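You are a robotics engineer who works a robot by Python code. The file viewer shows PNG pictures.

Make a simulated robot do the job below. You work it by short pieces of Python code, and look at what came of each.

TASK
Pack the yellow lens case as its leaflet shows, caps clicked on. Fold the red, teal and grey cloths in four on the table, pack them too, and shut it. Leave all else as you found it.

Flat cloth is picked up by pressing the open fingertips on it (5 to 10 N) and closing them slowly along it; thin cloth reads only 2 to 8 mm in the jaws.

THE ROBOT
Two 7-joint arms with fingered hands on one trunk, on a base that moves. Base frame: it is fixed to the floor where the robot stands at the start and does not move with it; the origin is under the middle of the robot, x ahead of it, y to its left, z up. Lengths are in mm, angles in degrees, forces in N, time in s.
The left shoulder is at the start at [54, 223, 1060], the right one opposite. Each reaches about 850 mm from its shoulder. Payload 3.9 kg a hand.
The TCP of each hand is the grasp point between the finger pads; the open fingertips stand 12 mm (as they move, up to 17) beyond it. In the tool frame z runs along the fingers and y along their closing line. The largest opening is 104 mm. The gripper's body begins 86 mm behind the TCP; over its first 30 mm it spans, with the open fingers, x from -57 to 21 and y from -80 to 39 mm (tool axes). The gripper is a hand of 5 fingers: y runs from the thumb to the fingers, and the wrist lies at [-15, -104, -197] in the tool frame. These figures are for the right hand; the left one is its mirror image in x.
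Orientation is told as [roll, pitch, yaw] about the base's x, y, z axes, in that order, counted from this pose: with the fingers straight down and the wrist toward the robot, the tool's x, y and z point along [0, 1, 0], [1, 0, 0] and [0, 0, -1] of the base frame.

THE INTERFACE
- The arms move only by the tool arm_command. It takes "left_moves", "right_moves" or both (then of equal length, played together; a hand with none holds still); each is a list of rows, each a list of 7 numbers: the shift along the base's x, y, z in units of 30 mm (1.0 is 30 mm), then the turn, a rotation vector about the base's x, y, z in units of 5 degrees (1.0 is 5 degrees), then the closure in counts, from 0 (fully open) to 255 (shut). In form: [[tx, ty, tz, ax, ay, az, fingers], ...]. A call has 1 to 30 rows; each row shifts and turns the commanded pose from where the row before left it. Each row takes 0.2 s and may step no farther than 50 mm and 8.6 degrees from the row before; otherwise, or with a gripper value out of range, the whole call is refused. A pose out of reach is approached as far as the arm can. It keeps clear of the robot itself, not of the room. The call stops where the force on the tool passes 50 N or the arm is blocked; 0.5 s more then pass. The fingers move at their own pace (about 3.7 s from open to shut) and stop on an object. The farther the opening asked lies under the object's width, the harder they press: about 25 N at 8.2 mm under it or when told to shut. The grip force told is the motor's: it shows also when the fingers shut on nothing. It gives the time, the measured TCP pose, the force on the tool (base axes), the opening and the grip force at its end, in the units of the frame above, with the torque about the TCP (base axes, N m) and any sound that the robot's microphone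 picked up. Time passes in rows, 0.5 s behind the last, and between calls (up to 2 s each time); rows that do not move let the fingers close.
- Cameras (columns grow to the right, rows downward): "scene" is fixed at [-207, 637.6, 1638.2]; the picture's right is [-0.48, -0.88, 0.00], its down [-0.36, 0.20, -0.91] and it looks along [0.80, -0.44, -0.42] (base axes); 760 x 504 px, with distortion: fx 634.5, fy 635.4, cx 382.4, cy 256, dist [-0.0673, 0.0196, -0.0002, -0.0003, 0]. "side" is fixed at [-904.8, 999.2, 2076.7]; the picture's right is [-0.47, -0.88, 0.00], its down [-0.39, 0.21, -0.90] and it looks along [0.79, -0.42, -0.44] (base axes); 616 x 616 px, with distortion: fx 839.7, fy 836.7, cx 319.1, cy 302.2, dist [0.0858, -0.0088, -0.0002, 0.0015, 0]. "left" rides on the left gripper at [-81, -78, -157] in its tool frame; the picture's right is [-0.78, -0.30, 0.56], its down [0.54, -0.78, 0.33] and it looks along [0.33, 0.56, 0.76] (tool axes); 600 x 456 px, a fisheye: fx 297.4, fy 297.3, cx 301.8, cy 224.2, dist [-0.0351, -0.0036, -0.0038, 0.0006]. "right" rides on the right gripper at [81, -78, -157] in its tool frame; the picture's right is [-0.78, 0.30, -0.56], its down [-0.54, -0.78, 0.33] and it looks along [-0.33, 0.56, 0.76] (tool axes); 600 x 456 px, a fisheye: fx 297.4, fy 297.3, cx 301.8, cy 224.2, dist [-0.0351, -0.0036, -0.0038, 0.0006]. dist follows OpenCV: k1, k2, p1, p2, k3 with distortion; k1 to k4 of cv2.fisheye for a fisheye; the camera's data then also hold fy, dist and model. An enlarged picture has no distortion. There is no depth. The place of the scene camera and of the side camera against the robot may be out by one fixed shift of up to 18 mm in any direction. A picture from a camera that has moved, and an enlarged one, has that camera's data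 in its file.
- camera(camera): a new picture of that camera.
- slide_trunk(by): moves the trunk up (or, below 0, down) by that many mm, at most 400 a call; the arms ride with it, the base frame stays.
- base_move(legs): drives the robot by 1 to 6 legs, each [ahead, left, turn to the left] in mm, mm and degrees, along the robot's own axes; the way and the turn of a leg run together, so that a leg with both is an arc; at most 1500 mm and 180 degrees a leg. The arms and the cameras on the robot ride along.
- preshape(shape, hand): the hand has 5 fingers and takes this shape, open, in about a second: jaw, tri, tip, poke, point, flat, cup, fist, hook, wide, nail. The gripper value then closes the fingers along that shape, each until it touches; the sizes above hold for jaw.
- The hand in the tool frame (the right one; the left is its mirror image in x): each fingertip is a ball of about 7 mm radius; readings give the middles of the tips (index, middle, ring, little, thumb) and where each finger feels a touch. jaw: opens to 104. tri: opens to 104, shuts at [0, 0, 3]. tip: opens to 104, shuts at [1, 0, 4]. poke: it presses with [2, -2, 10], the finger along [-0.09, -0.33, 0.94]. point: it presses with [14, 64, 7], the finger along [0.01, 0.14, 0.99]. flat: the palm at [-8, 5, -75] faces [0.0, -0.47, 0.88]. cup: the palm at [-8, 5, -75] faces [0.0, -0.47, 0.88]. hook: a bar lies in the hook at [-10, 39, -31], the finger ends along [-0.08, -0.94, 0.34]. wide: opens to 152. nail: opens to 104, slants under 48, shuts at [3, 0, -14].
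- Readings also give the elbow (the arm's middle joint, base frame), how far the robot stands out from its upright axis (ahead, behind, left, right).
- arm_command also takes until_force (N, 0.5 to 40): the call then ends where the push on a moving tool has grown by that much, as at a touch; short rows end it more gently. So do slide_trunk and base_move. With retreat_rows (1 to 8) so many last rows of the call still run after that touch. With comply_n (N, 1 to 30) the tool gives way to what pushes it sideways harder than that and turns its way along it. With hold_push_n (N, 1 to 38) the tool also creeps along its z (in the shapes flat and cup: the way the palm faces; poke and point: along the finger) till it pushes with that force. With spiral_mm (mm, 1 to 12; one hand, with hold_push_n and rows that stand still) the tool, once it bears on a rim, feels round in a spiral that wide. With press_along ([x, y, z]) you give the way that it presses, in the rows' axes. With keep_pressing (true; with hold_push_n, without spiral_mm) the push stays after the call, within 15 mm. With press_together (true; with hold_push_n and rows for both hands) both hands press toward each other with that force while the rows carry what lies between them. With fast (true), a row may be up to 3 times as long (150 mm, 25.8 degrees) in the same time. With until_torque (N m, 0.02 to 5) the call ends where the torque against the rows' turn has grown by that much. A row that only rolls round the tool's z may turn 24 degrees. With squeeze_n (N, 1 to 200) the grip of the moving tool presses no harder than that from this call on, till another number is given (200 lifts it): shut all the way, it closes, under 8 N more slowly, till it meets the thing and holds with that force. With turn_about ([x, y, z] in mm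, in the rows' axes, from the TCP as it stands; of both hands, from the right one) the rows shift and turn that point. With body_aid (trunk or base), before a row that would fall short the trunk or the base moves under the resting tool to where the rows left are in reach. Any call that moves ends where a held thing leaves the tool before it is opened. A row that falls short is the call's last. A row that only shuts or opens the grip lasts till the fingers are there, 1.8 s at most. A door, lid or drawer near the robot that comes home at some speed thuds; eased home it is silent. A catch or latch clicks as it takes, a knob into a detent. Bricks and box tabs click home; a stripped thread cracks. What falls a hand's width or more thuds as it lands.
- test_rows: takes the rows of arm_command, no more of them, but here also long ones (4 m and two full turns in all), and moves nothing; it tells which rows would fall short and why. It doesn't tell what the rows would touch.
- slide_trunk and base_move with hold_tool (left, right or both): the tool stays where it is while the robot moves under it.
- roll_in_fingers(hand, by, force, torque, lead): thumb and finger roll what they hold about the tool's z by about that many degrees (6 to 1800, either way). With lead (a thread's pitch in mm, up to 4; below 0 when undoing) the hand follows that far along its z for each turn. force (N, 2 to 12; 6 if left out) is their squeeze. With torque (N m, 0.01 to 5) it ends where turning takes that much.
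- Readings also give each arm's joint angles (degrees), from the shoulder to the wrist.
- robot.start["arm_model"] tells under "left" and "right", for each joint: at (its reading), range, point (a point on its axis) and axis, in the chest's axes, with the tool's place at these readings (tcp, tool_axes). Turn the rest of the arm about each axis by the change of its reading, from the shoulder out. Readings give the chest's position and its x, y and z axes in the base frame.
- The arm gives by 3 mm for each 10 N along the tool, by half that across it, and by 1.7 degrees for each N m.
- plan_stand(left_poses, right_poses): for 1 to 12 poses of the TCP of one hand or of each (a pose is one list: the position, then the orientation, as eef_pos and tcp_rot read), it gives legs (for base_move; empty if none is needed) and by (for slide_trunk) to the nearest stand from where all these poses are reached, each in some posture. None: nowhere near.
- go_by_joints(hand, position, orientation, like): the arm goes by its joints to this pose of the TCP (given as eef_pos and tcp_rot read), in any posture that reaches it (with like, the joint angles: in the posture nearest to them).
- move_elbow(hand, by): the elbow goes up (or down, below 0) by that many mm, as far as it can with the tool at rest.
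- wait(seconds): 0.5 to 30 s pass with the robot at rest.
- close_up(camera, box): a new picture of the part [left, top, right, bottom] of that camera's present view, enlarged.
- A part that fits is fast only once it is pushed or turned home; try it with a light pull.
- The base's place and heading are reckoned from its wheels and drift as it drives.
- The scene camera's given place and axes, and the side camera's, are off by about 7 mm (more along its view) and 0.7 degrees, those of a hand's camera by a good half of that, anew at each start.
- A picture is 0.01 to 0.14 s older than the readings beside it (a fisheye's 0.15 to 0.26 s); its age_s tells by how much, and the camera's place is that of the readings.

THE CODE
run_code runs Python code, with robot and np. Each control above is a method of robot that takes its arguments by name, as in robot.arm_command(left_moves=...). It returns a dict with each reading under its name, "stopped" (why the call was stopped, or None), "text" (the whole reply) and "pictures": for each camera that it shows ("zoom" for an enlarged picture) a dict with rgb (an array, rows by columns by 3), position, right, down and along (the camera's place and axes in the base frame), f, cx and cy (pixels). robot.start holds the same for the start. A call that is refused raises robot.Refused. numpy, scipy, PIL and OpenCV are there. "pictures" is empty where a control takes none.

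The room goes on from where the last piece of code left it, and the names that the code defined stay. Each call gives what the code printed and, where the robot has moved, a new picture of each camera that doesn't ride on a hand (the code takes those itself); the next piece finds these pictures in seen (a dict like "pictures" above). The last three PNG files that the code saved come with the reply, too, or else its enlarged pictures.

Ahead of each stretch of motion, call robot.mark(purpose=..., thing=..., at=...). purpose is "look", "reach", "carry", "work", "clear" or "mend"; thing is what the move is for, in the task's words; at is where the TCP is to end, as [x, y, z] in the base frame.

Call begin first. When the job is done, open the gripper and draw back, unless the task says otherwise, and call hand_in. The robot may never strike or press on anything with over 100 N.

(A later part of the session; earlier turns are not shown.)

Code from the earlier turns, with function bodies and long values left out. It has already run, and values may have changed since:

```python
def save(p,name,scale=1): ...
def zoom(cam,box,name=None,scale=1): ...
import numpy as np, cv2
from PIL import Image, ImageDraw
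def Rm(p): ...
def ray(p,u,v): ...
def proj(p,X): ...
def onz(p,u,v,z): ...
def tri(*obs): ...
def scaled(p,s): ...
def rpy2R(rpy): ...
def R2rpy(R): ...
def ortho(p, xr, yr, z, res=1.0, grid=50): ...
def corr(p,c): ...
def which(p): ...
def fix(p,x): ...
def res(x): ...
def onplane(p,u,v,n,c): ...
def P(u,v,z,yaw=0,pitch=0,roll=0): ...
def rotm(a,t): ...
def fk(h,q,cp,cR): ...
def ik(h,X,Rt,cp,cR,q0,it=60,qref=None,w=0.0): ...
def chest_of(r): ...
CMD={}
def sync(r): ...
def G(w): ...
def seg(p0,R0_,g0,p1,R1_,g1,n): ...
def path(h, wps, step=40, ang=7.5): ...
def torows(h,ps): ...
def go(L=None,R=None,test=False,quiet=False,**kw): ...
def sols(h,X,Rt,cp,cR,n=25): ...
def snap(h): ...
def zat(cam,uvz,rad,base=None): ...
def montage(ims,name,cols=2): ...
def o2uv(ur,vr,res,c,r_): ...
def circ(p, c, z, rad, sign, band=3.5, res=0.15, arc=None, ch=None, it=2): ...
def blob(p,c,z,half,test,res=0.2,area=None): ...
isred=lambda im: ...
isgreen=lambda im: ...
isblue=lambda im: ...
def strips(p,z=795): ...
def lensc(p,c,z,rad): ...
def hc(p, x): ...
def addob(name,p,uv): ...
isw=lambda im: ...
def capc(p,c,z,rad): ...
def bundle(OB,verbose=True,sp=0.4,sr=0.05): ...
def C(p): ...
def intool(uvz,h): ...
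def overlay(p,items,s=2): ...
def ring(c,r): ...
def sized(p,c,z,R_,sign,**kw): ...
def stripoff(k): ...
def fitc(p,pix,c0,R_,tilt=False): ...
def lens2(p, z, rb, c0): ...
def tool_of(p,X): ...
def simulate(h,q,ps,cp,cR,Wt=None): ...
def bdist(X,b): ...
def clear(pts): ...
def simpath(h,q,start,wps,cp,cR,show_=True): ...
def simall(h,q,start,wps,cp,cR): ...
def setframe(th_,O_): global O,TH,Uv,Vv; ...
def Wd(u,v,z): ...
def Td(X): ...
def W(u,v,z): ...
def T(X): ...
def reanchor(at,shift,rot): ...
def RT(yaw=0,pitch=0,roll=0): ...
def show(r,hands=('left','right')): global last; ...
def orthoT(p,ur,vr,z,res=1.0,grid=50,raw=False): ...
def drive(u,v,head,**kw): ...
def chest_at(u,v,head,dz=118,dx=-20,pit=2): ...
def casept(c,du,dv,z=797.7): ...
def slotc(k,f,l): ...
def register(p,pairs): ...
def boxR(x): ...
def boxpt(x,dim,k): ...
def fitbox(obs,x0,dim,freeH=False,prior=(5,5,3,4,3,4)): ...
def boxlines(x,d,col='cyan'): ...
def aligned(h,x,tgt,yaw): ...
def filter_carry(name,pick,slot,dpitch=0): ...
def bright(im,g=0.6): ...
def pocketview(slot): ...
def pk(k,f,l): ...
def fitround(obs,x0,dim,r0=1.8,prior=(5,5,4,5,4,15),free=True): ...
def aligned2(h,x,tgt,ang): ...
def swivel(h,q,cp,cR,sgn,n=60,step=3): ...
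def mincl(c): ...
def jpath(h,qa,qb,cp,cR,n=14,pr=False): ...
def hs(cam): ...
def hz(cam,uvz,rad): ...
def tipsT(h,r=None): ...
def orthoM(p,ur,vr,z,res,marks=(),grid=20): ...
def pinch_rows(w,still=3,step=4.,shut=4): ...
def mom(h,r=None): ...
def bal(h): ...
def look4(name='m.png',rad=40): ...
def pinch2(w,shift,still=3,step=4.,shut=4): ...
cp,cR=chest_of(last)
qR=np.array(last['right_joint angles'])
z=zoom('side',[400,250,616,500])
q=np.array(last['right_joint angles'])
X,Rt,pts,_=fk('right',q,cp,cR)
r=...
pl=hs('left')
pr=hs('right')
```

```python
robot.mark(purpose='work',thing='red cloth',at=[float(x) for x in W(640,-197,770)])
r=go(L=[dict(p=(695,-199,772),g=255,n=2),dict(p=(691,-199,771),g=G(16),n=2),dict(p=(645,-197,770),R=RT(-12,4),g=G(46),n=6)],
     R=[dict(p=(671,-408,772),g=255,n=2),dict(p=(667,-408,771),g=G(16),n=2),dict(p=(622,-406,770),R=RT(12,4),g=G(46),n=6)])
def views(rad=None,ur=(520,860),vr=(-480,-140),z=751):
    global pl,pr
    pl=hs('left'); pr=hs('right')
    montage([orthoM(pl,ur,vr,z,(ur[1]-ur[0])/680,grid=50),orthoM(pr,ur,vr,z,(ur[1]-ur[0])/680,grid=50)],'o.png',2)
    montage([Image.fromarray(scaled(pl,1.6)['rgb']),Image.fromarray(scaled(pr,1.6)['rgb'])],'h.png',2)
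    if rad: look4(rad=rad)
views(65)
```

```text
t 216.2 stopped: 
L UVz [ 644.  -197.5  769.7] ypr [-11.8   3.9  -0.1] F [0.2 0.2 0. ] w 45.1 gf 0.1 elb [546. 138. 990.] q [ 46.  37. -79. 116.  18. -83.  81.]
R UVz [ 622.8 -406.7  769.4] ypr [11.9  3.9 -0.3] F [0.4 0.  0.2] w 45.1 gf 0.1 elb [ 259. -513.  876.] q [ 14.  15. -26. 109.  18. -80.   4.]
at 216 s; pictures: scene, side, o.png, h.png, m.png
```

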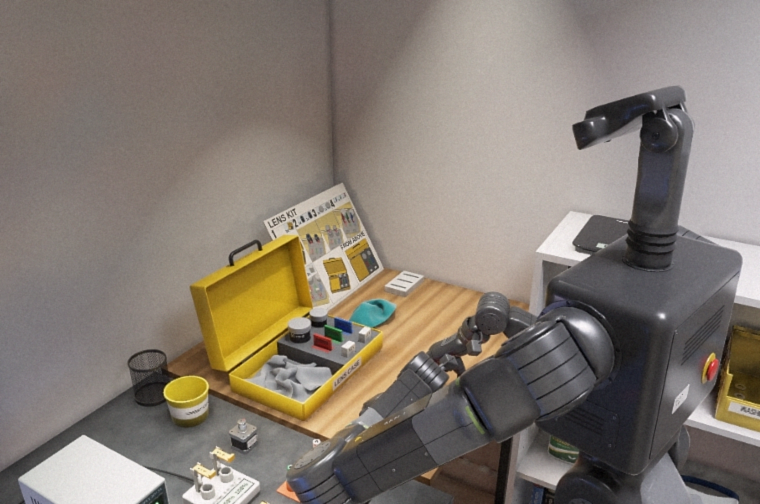

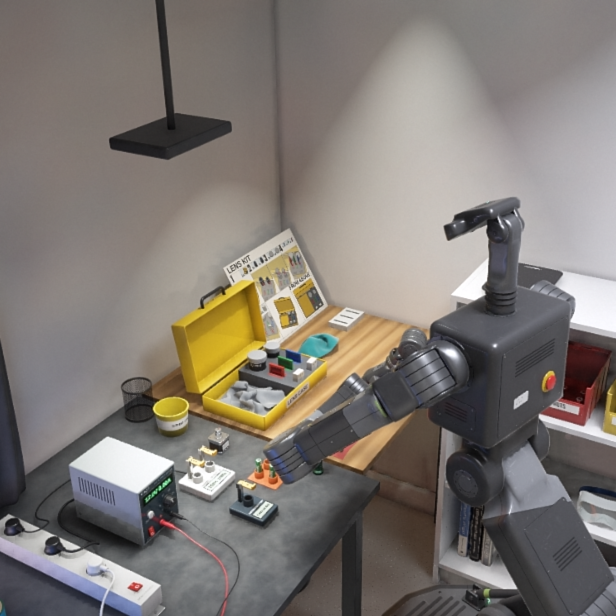

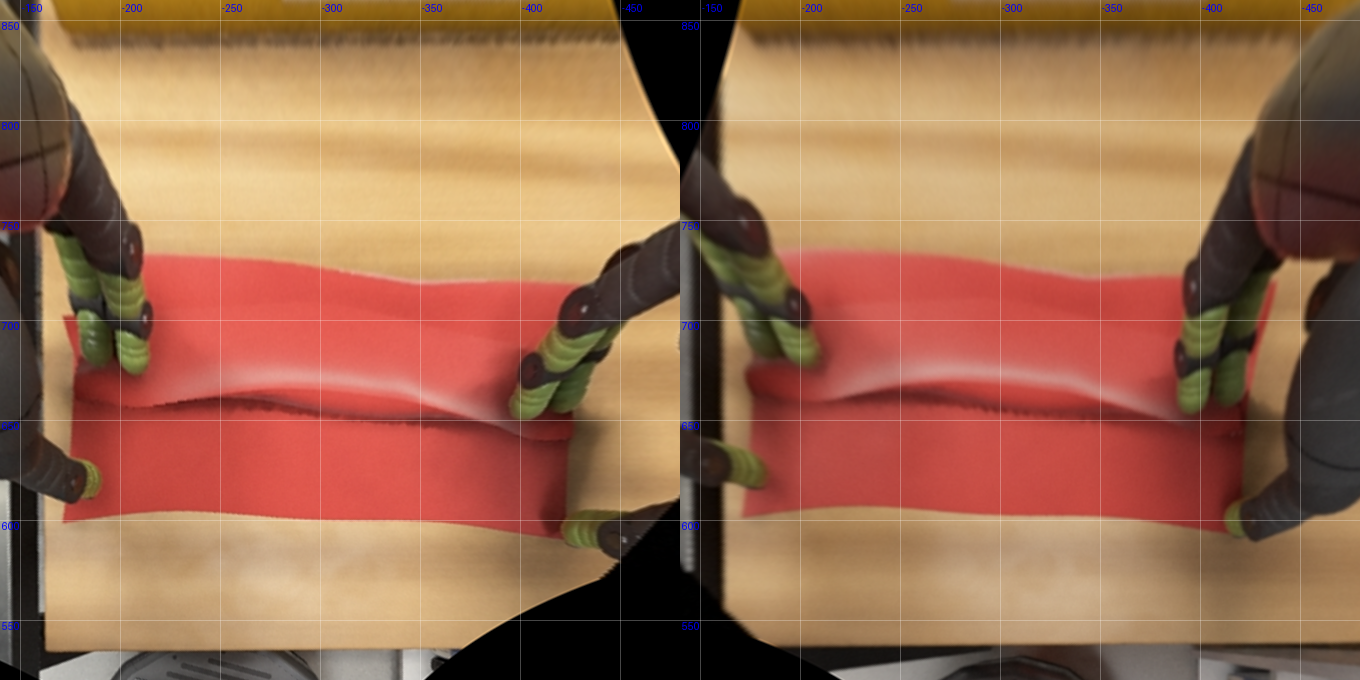

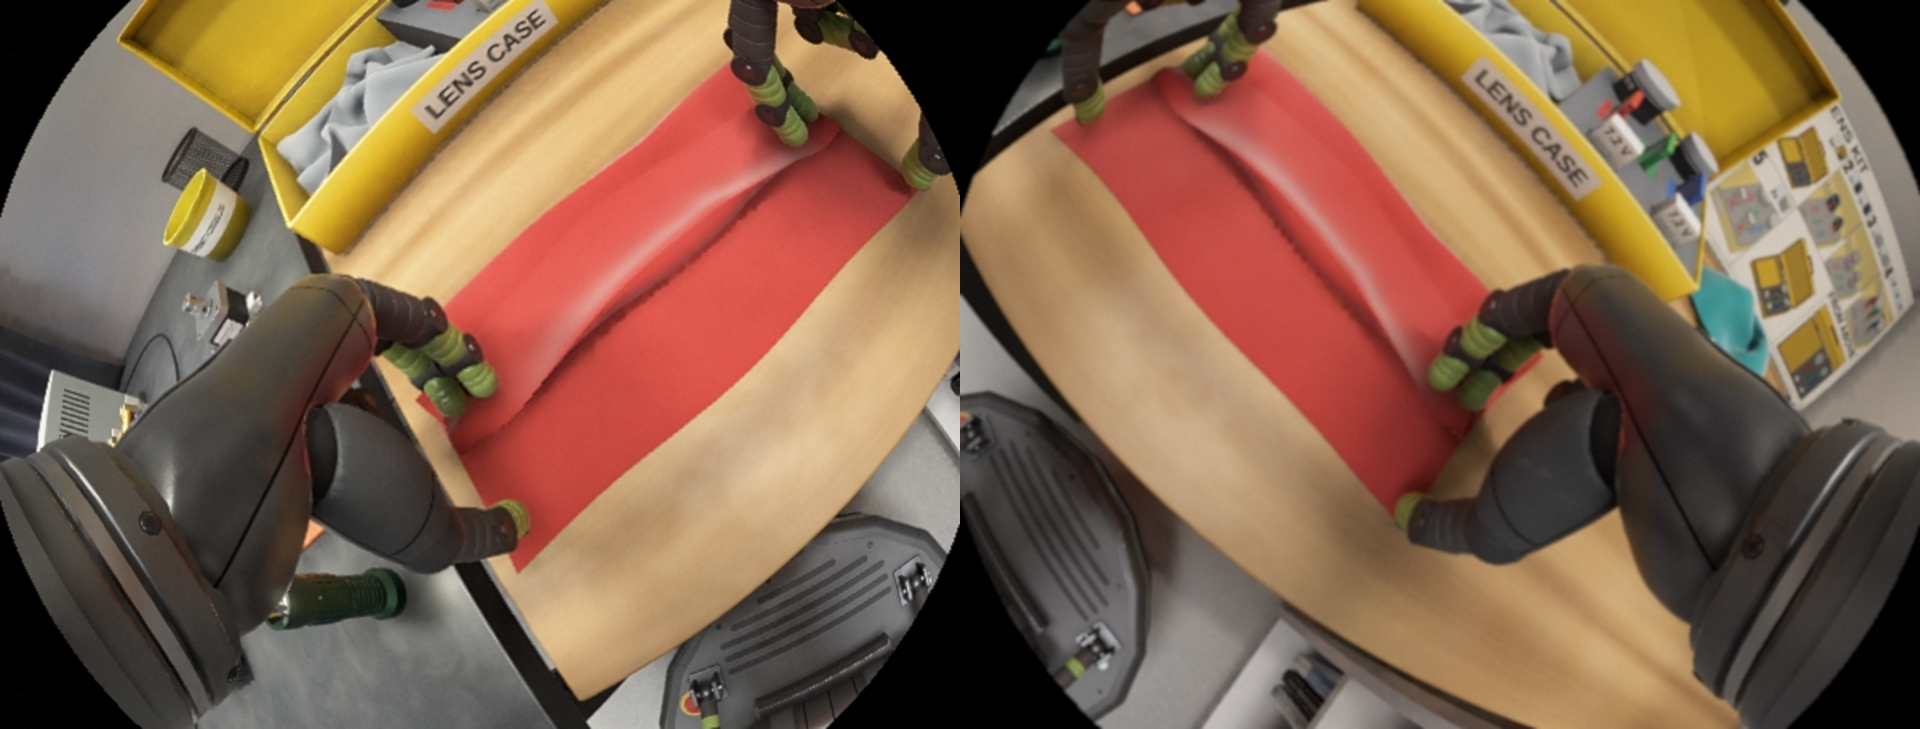

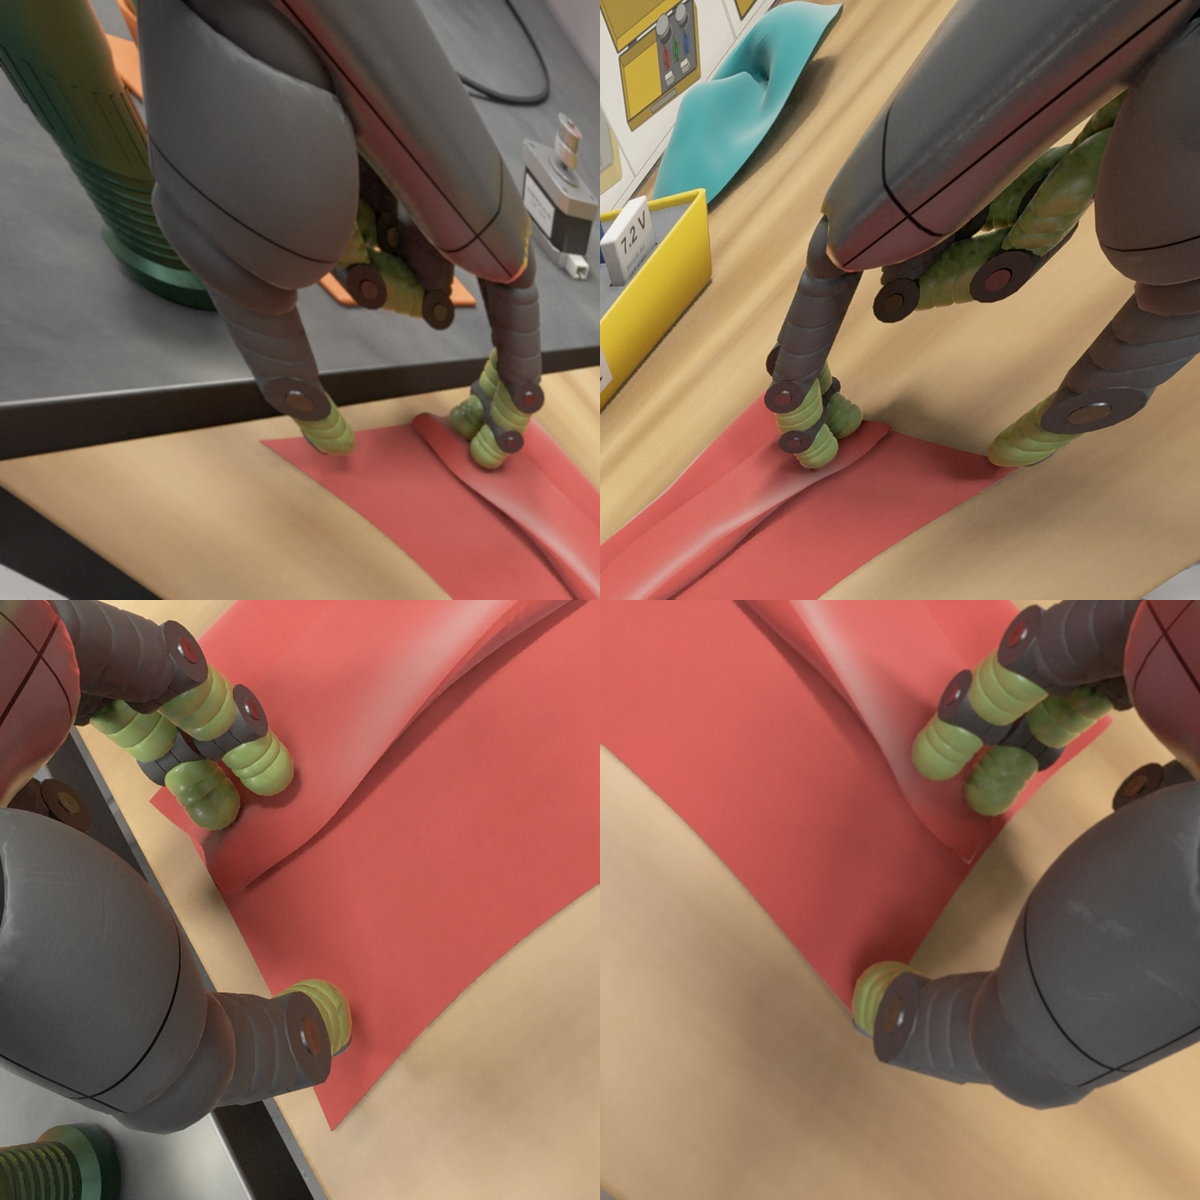

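```python
def enh(im,lo=1,hi=99.5):
    a=np.array(im).astype(float); g=a.sum(2); m=(a[...,0]>1.5*a[...,1])
    g2=cv2.GaussianBlur(g,(0,0),12); d=np.clip(128+(g-g2)*6,0,255).astype(np.uint8)
    return Image.fromarray(np.stack([d]*3,-1))
a=hz('left',(680,-290,755),130); b=hz('right',(680,-320,755),130)
o1=orthoM(a,(580,760),(-460,-160),756,0.33,tipsT('left')[[0,1,4]]); o2=orthoM(b,(580,760),(-460,-160),756,0.33,tipsT('right')[[0,1,4]])
montage([o1,o2,enh(orthoT(a,(580,760),(-460,-160),756,0.33,raw=True)),enh(orthoT(b,(580,760),(-460,-160),756,0.33,raw=True))],'o.png',2)
print(tipsT('left')[[0,1,4]],tipsT('right')[[0,1,4]])
```

```text
[[ 671.3 -212.7  762.1]
 [ 674.5 -194.3  762.9]
 [ 613.3 -191.7  768.7]] [[ 650.5 -392.3  763.2]
 [ 654.  -409.5  762.6]
 [ 592.5 -413.4  768.7]]
at 216 s; pictures: o.png
```

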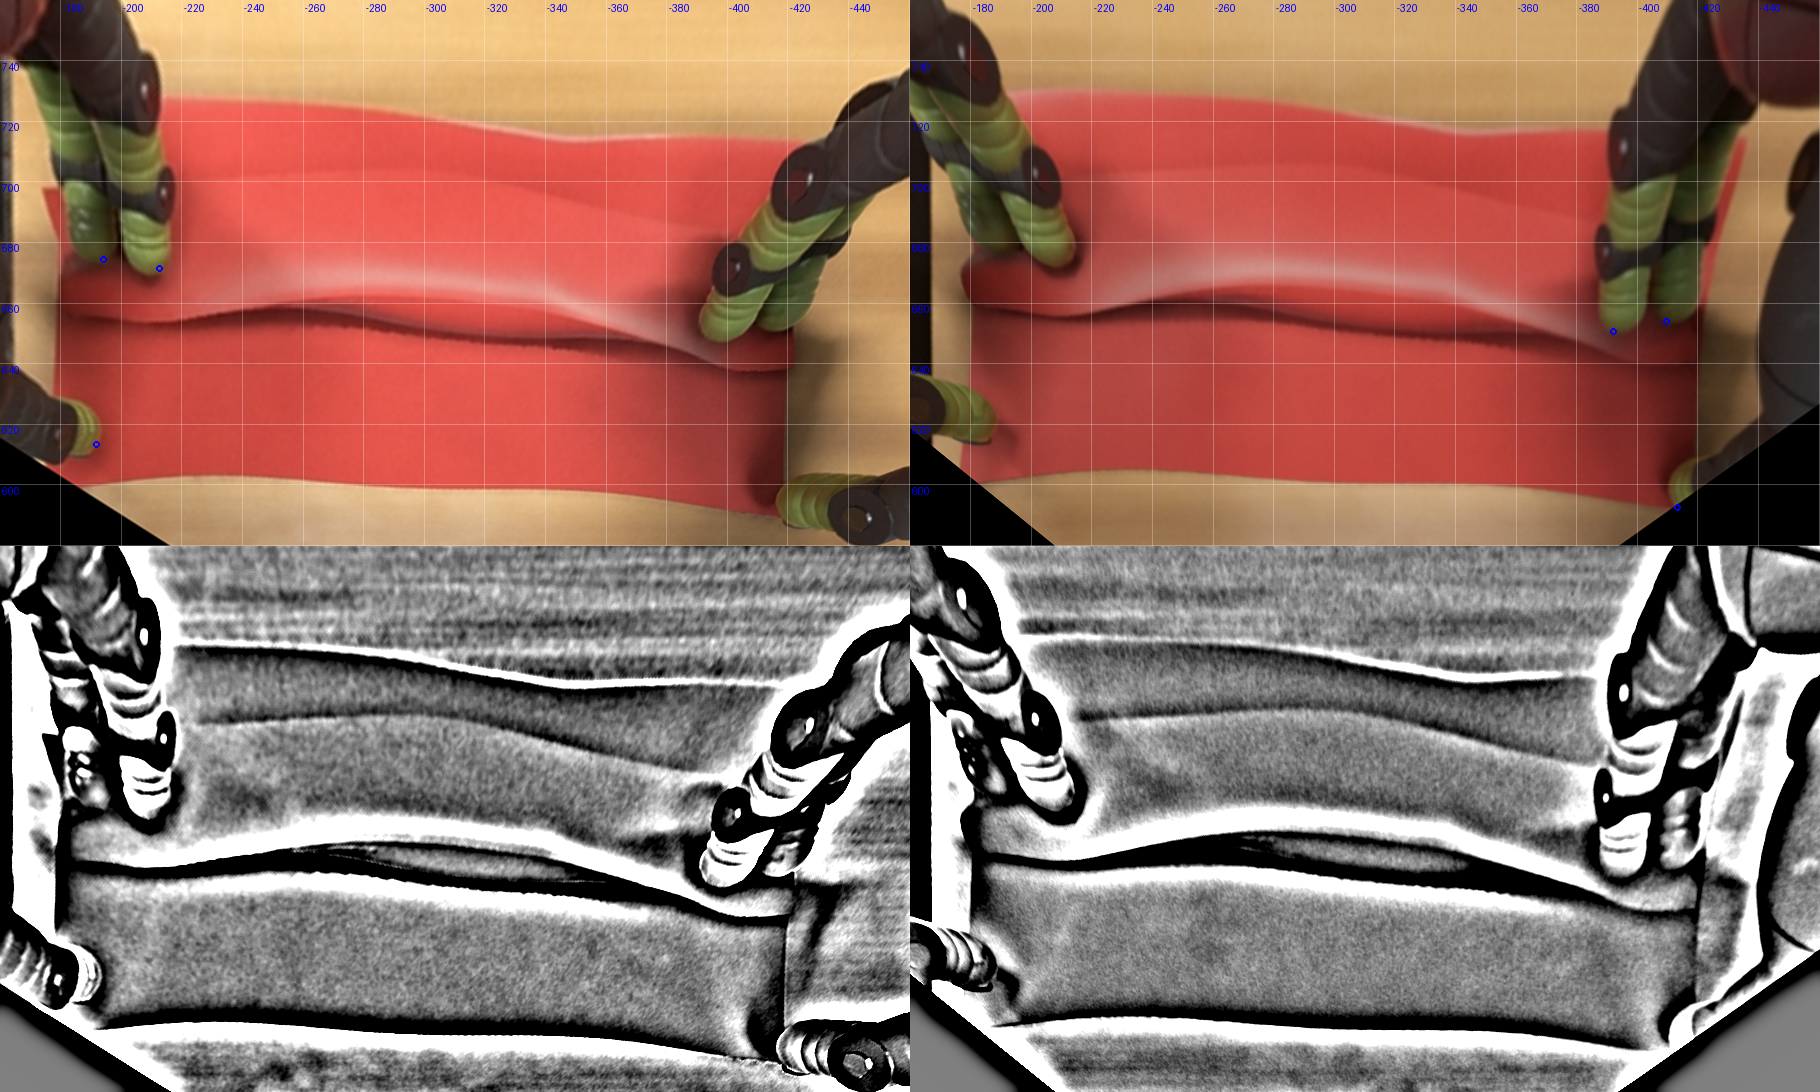

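```python
robot.mark(purpose='work',thing='red cloth',at=[float(x) for x in W(600,-196,768)])
r=go(L=[dict(p=(652,-198,775),n=1),dict(p=(660,-198,773),n=1),dict(p=(660,-198,767.5),n=2)],
     R=[dict(p=(632,-407,775),n=1),dict(p=(642,-407,773),n=1),dict(p=(642,-407,767.2),n=2)])
print(tipsT('left')[[0,1,4]],tipsT('right')[[0,1,4]])
```

```text
t 217.5 stopped: 
L UVz [ 659.5 -198.5  766.9] ypr [-11.8   4.   -0.1] F [0.2 0.3 0.2] w 45.1 gf 0.0 elb [548. 136. 991.] q [ 47.  36. -78. 113.  19. -81.  79.]
R UVz [ 643.  -407.8  766.3] ypr [11.9  3.9 -0.4] F [-0.   0.1  0.4] w 45.1 gf 0.1 elb [ 276. -511.  879.] q [ 17.  14. -26. 104.  18. -78.   3.]
[[ 686.8 -213.7  759.2]
 [ 690.  -195.3  760. ]
 [ 628.8 -192.7  766. ]] [[ 670.7 -393.3  760.1]
 [ 674.2 -410.6  759.5]
 [ 612.7 -414.4  765.6]]
at 218 s; pictures: scene, side
```

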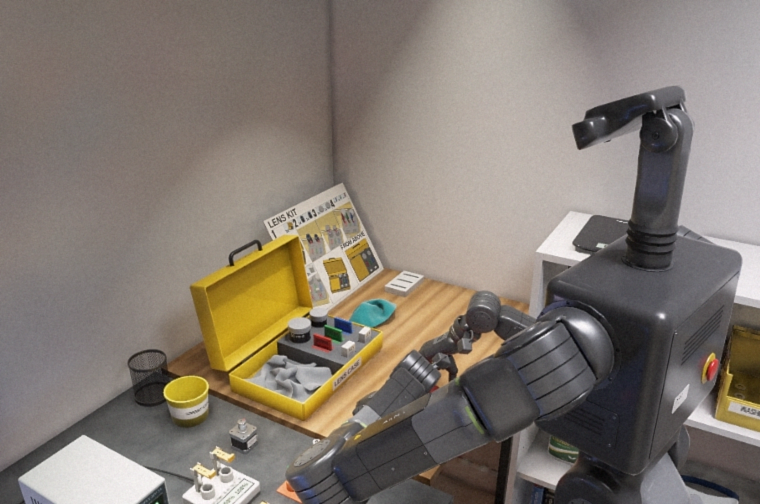

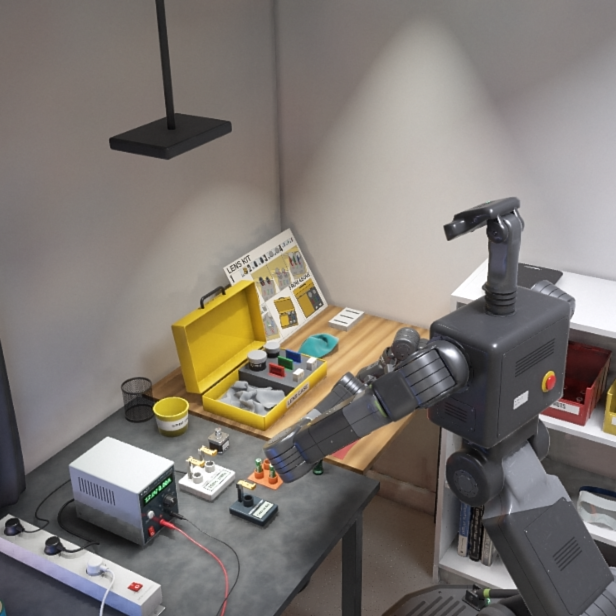

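```python
r=go(L=[dict(d=(-7,0.3,-0.7),n=1),dict(d=(-28,1,0),n=3)],R=[dict(d=(-7,0.3,-0.5),n=1),dict(d=(-28,1,0),n=3)])
def flatview(c=(680,-305),ur=(560,760),vr=(-460,-160),z=754):
    a=hz('left',(c[0],c[1]+15,z),135); b=hz('right',(c[0],c[1]-15,z),135)
    res=(vr[1]-vr[0])/900
    o1=orthoM(a,ur,vr,z,res,tipsT('left')[[0,1,4]]); o2=orthoM(b,ur,vr,z,res,tipsT('right')[[0,1,4]])
    montage([o1,o2,enh(orthoT(a,ur,vr,z,res,raw=True)),enh(orthoT(b,ur,vr,z,res,raw=True))],'o.png',2)
flatview((660,-305))
```

```text
t 219.0 stopped: 
L UVz [ 624.3 -196.8  766.6] ypr [-11.8   3.9  -0.1] F [0.3 0.1 0.1] w 45.1 gf 0.0 elb [541. 140. 986.] q [ 45.  37. -80. 118.  16. -85.  83.]
R UVz [ 607.8 -406.5  766.3] ypr [11.9  3.9 -0.4] F [-0.2  0.4  0.4] w 45.1 gf 0.0 elb [ 245. -516.  874.] q [ 12.  16. -26. 111.  17. -79.   5.]
at 219 s; pictures: scene, side, o.png
```

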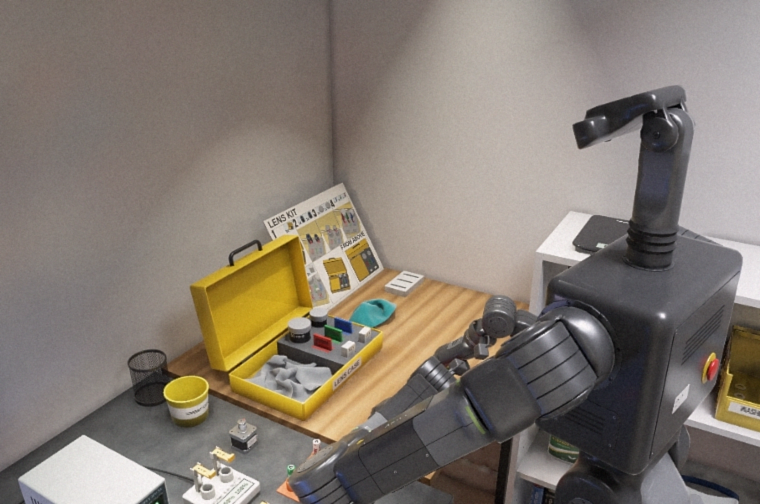

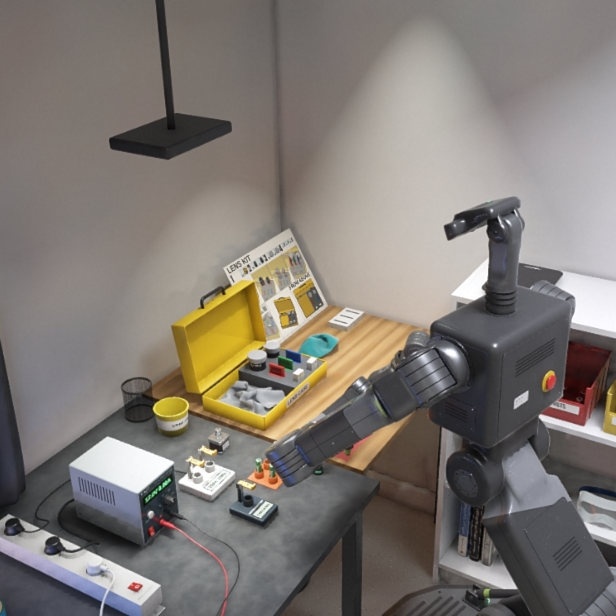

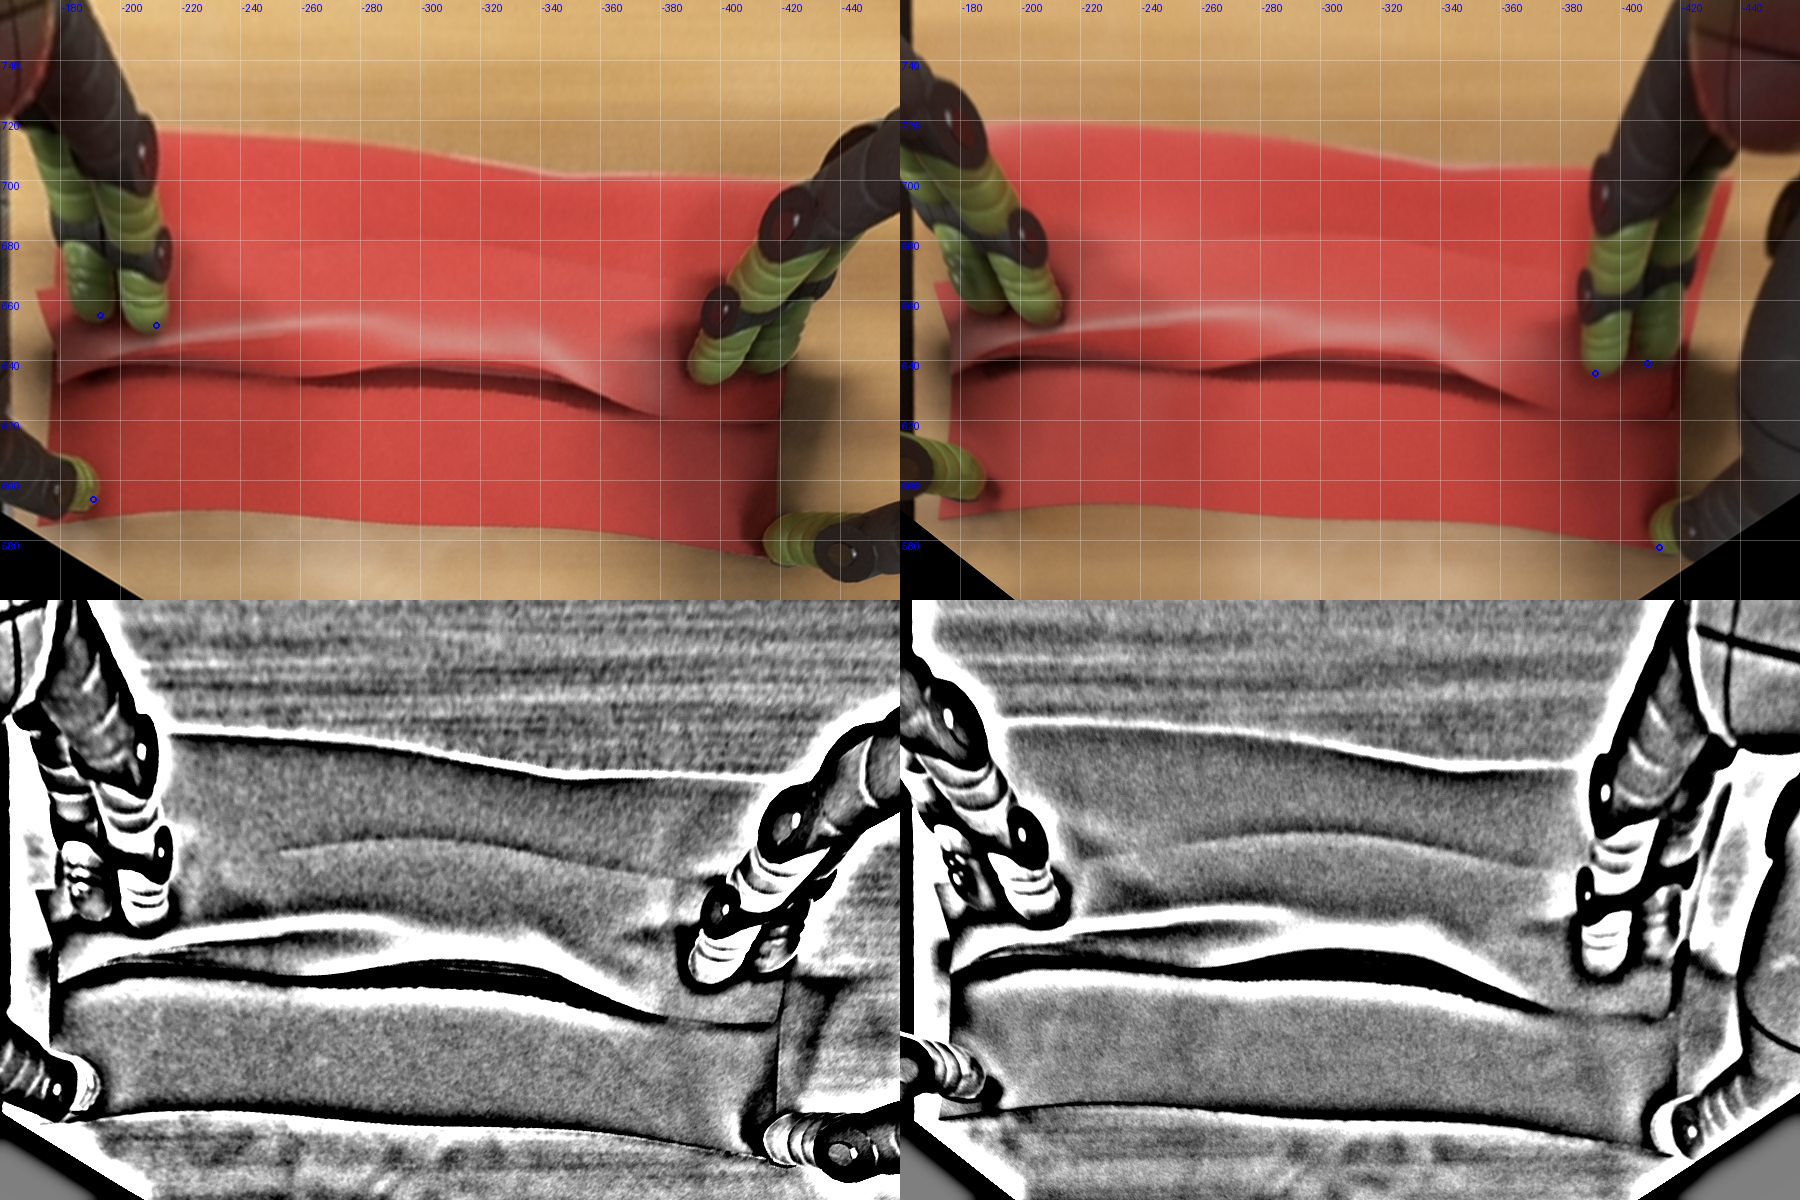

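```python
robot.mark(purpose='work',thing='red cloth',at=[float(x) for x in W(585,-196,772)])
r=go(L=[dict(d=(0,0,0),n=1),dict(d=(-32,1,0),n=4),dict(d=(-8,0,6),n=1)],R=[dict(d=(2,0,8),n=1),dict(d=(45,0,12),n=5)])
flatview((650,-305),ur=(540,740)); look4(rad=70);
```

```text
t 220.6 stopped: 
L UVz [ 584.6 -195.8  772.5] ypr [-11.8   3.9  -0.1] F [0.4 0.3 0. ] w 45.1 gf 0.1 elb [531. 139. 974.] q [ 42.  36. -82. 124.  12. -91.  86.]
R UVz [ 655.1 -406.   785.9] ypr [12.   3.9 -0.3] F [-0.2  0.1  0.3] w 45.1 gf 0.1 elb [ 293. -510.  884.] q [ 20.  13. -26. 104.  19. -81.   4.]
at 221 s; pictures: scene, side, o.png, m.png
```

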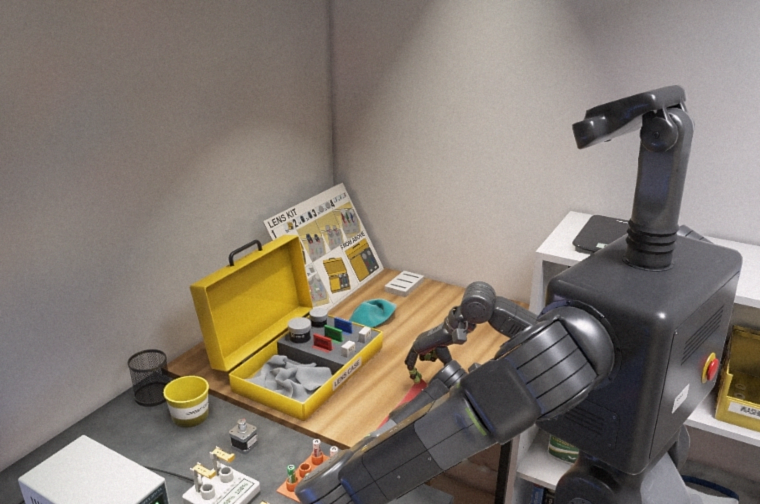

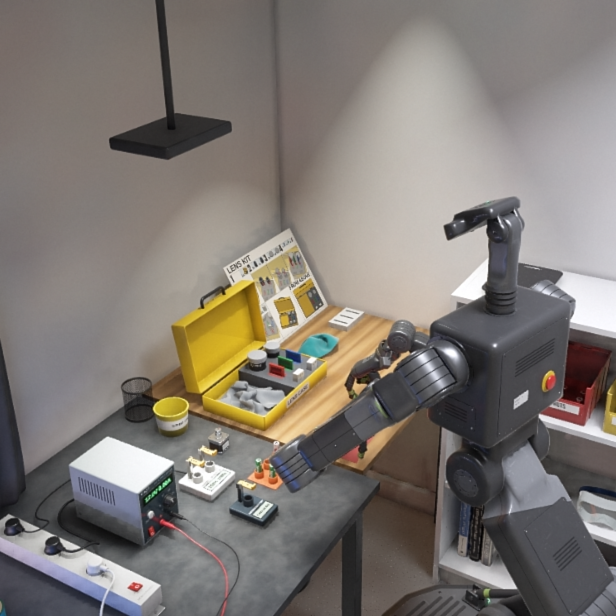

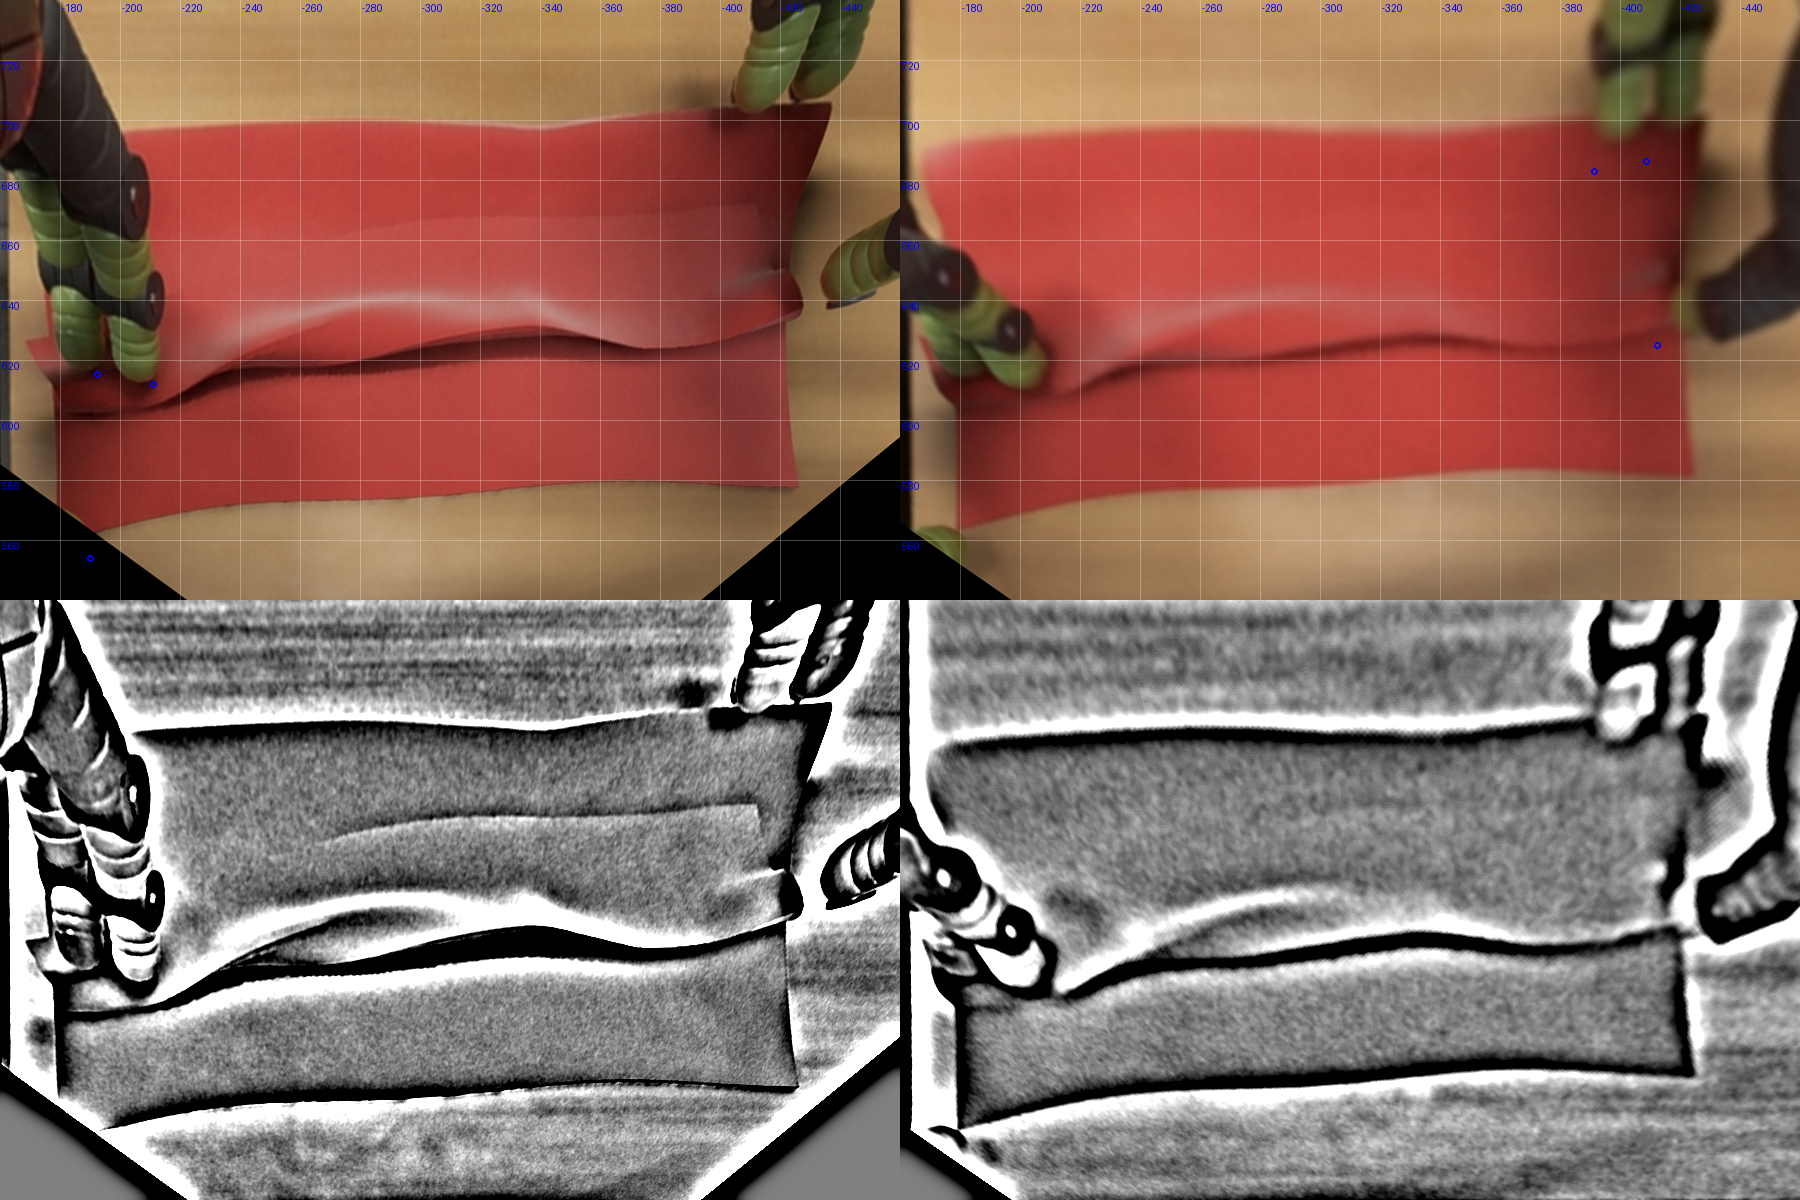

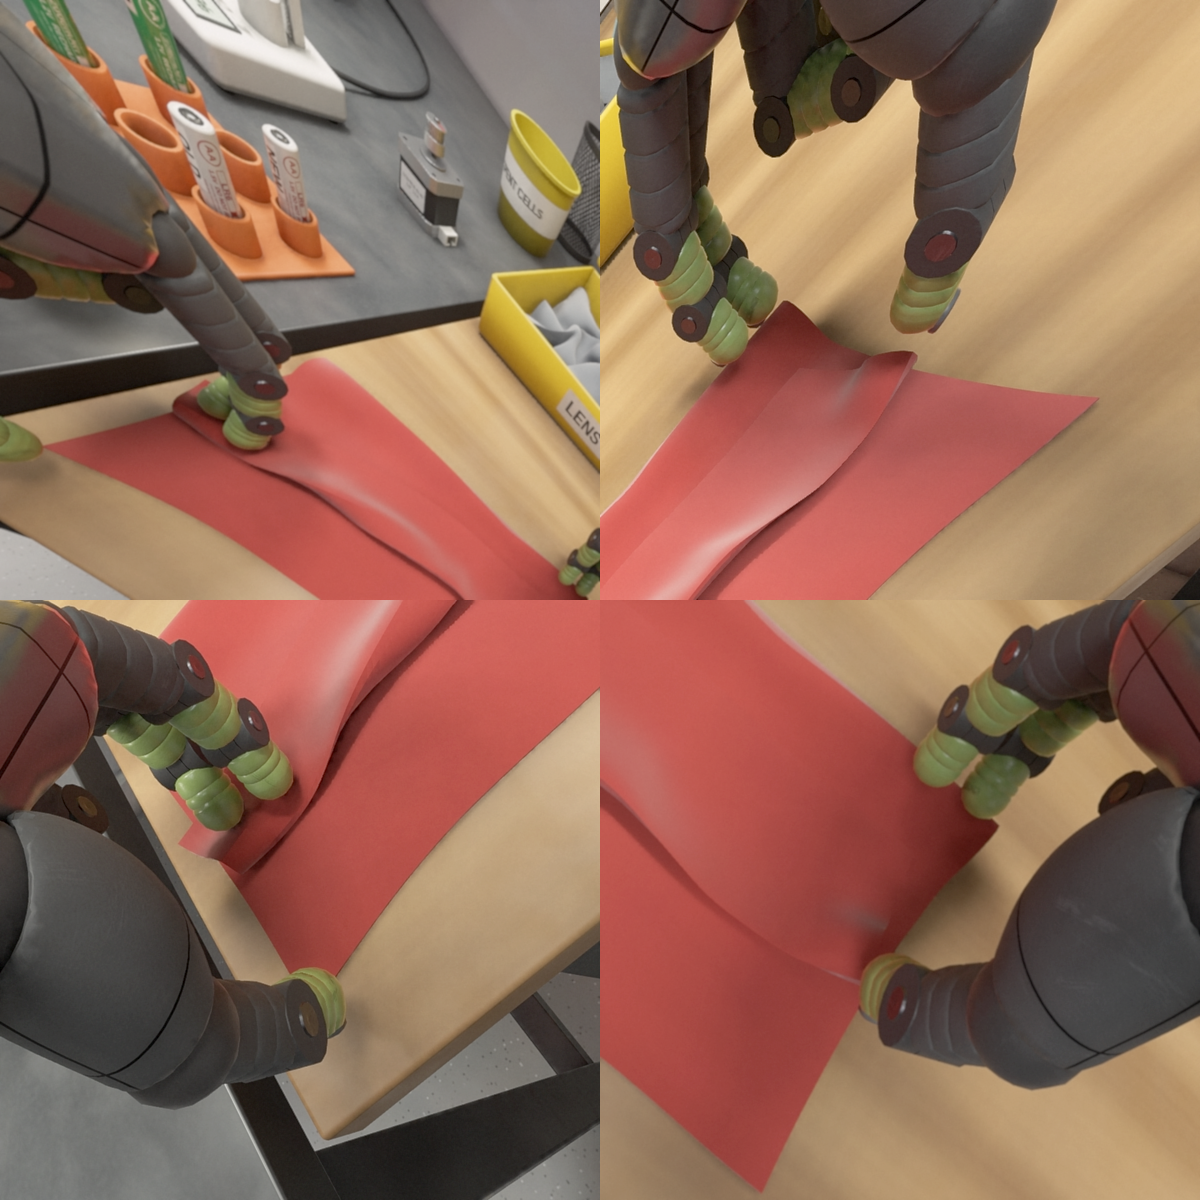

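```python
robot.mark(purpose='mend',thing='red cloth',at=[float(x) for x in W(680,-400,763)])
r=go(L=[dict(p=(590,-197,786),n=1),dict(p=(636,-199,786),R=RT(-6,0),g=G(16),n=6),dict(p=(640,-199,767),n=2)],
     R=[dict(p=(660,-404,788),g=G(30),n=1),dict(p=(679,-399,786),R=RT(8,0),g=G(14),n=6),dict(p=(679,-399,767),n=2)])
print(tipsT('left')[[0,1,4]],tipsT('right')[[0,1,4]])
flatview((650,-305),ur=(540,740)); look4(rad=50);
```

```text
t 222.9 stopped: 
L UVz [ 640.  -199.   766.1] ypr [-5.9  0.2  0.1] F [0.1 0.  0.1] w 14.3 gf 0.2 elb [539. 129. 977.] q [ 44.  35. -80. 116.  10. -88.  88.]
R UVz [ 679.8 -399.4  766. ] ypr [7.8 0.  0. ] F [0.3 0.1 0.1] w 12.9 gf 0.1 elb [ 297. -508.  884.] q [ 21.  13. -29.  99.  15. -72.   9.]
[[ 653.9 -209.4  761.9]
 [ 656.1 -191.9  761.3]
 [ 624.9 -197.7  762.8]] [[ 693.1 -389.   761.7]
 [ 695.4 -406.6  761.6]
 [ 665.7 -401.6  762.2]]
at 223 s; pictures: scene, side, o.png, m.png
```

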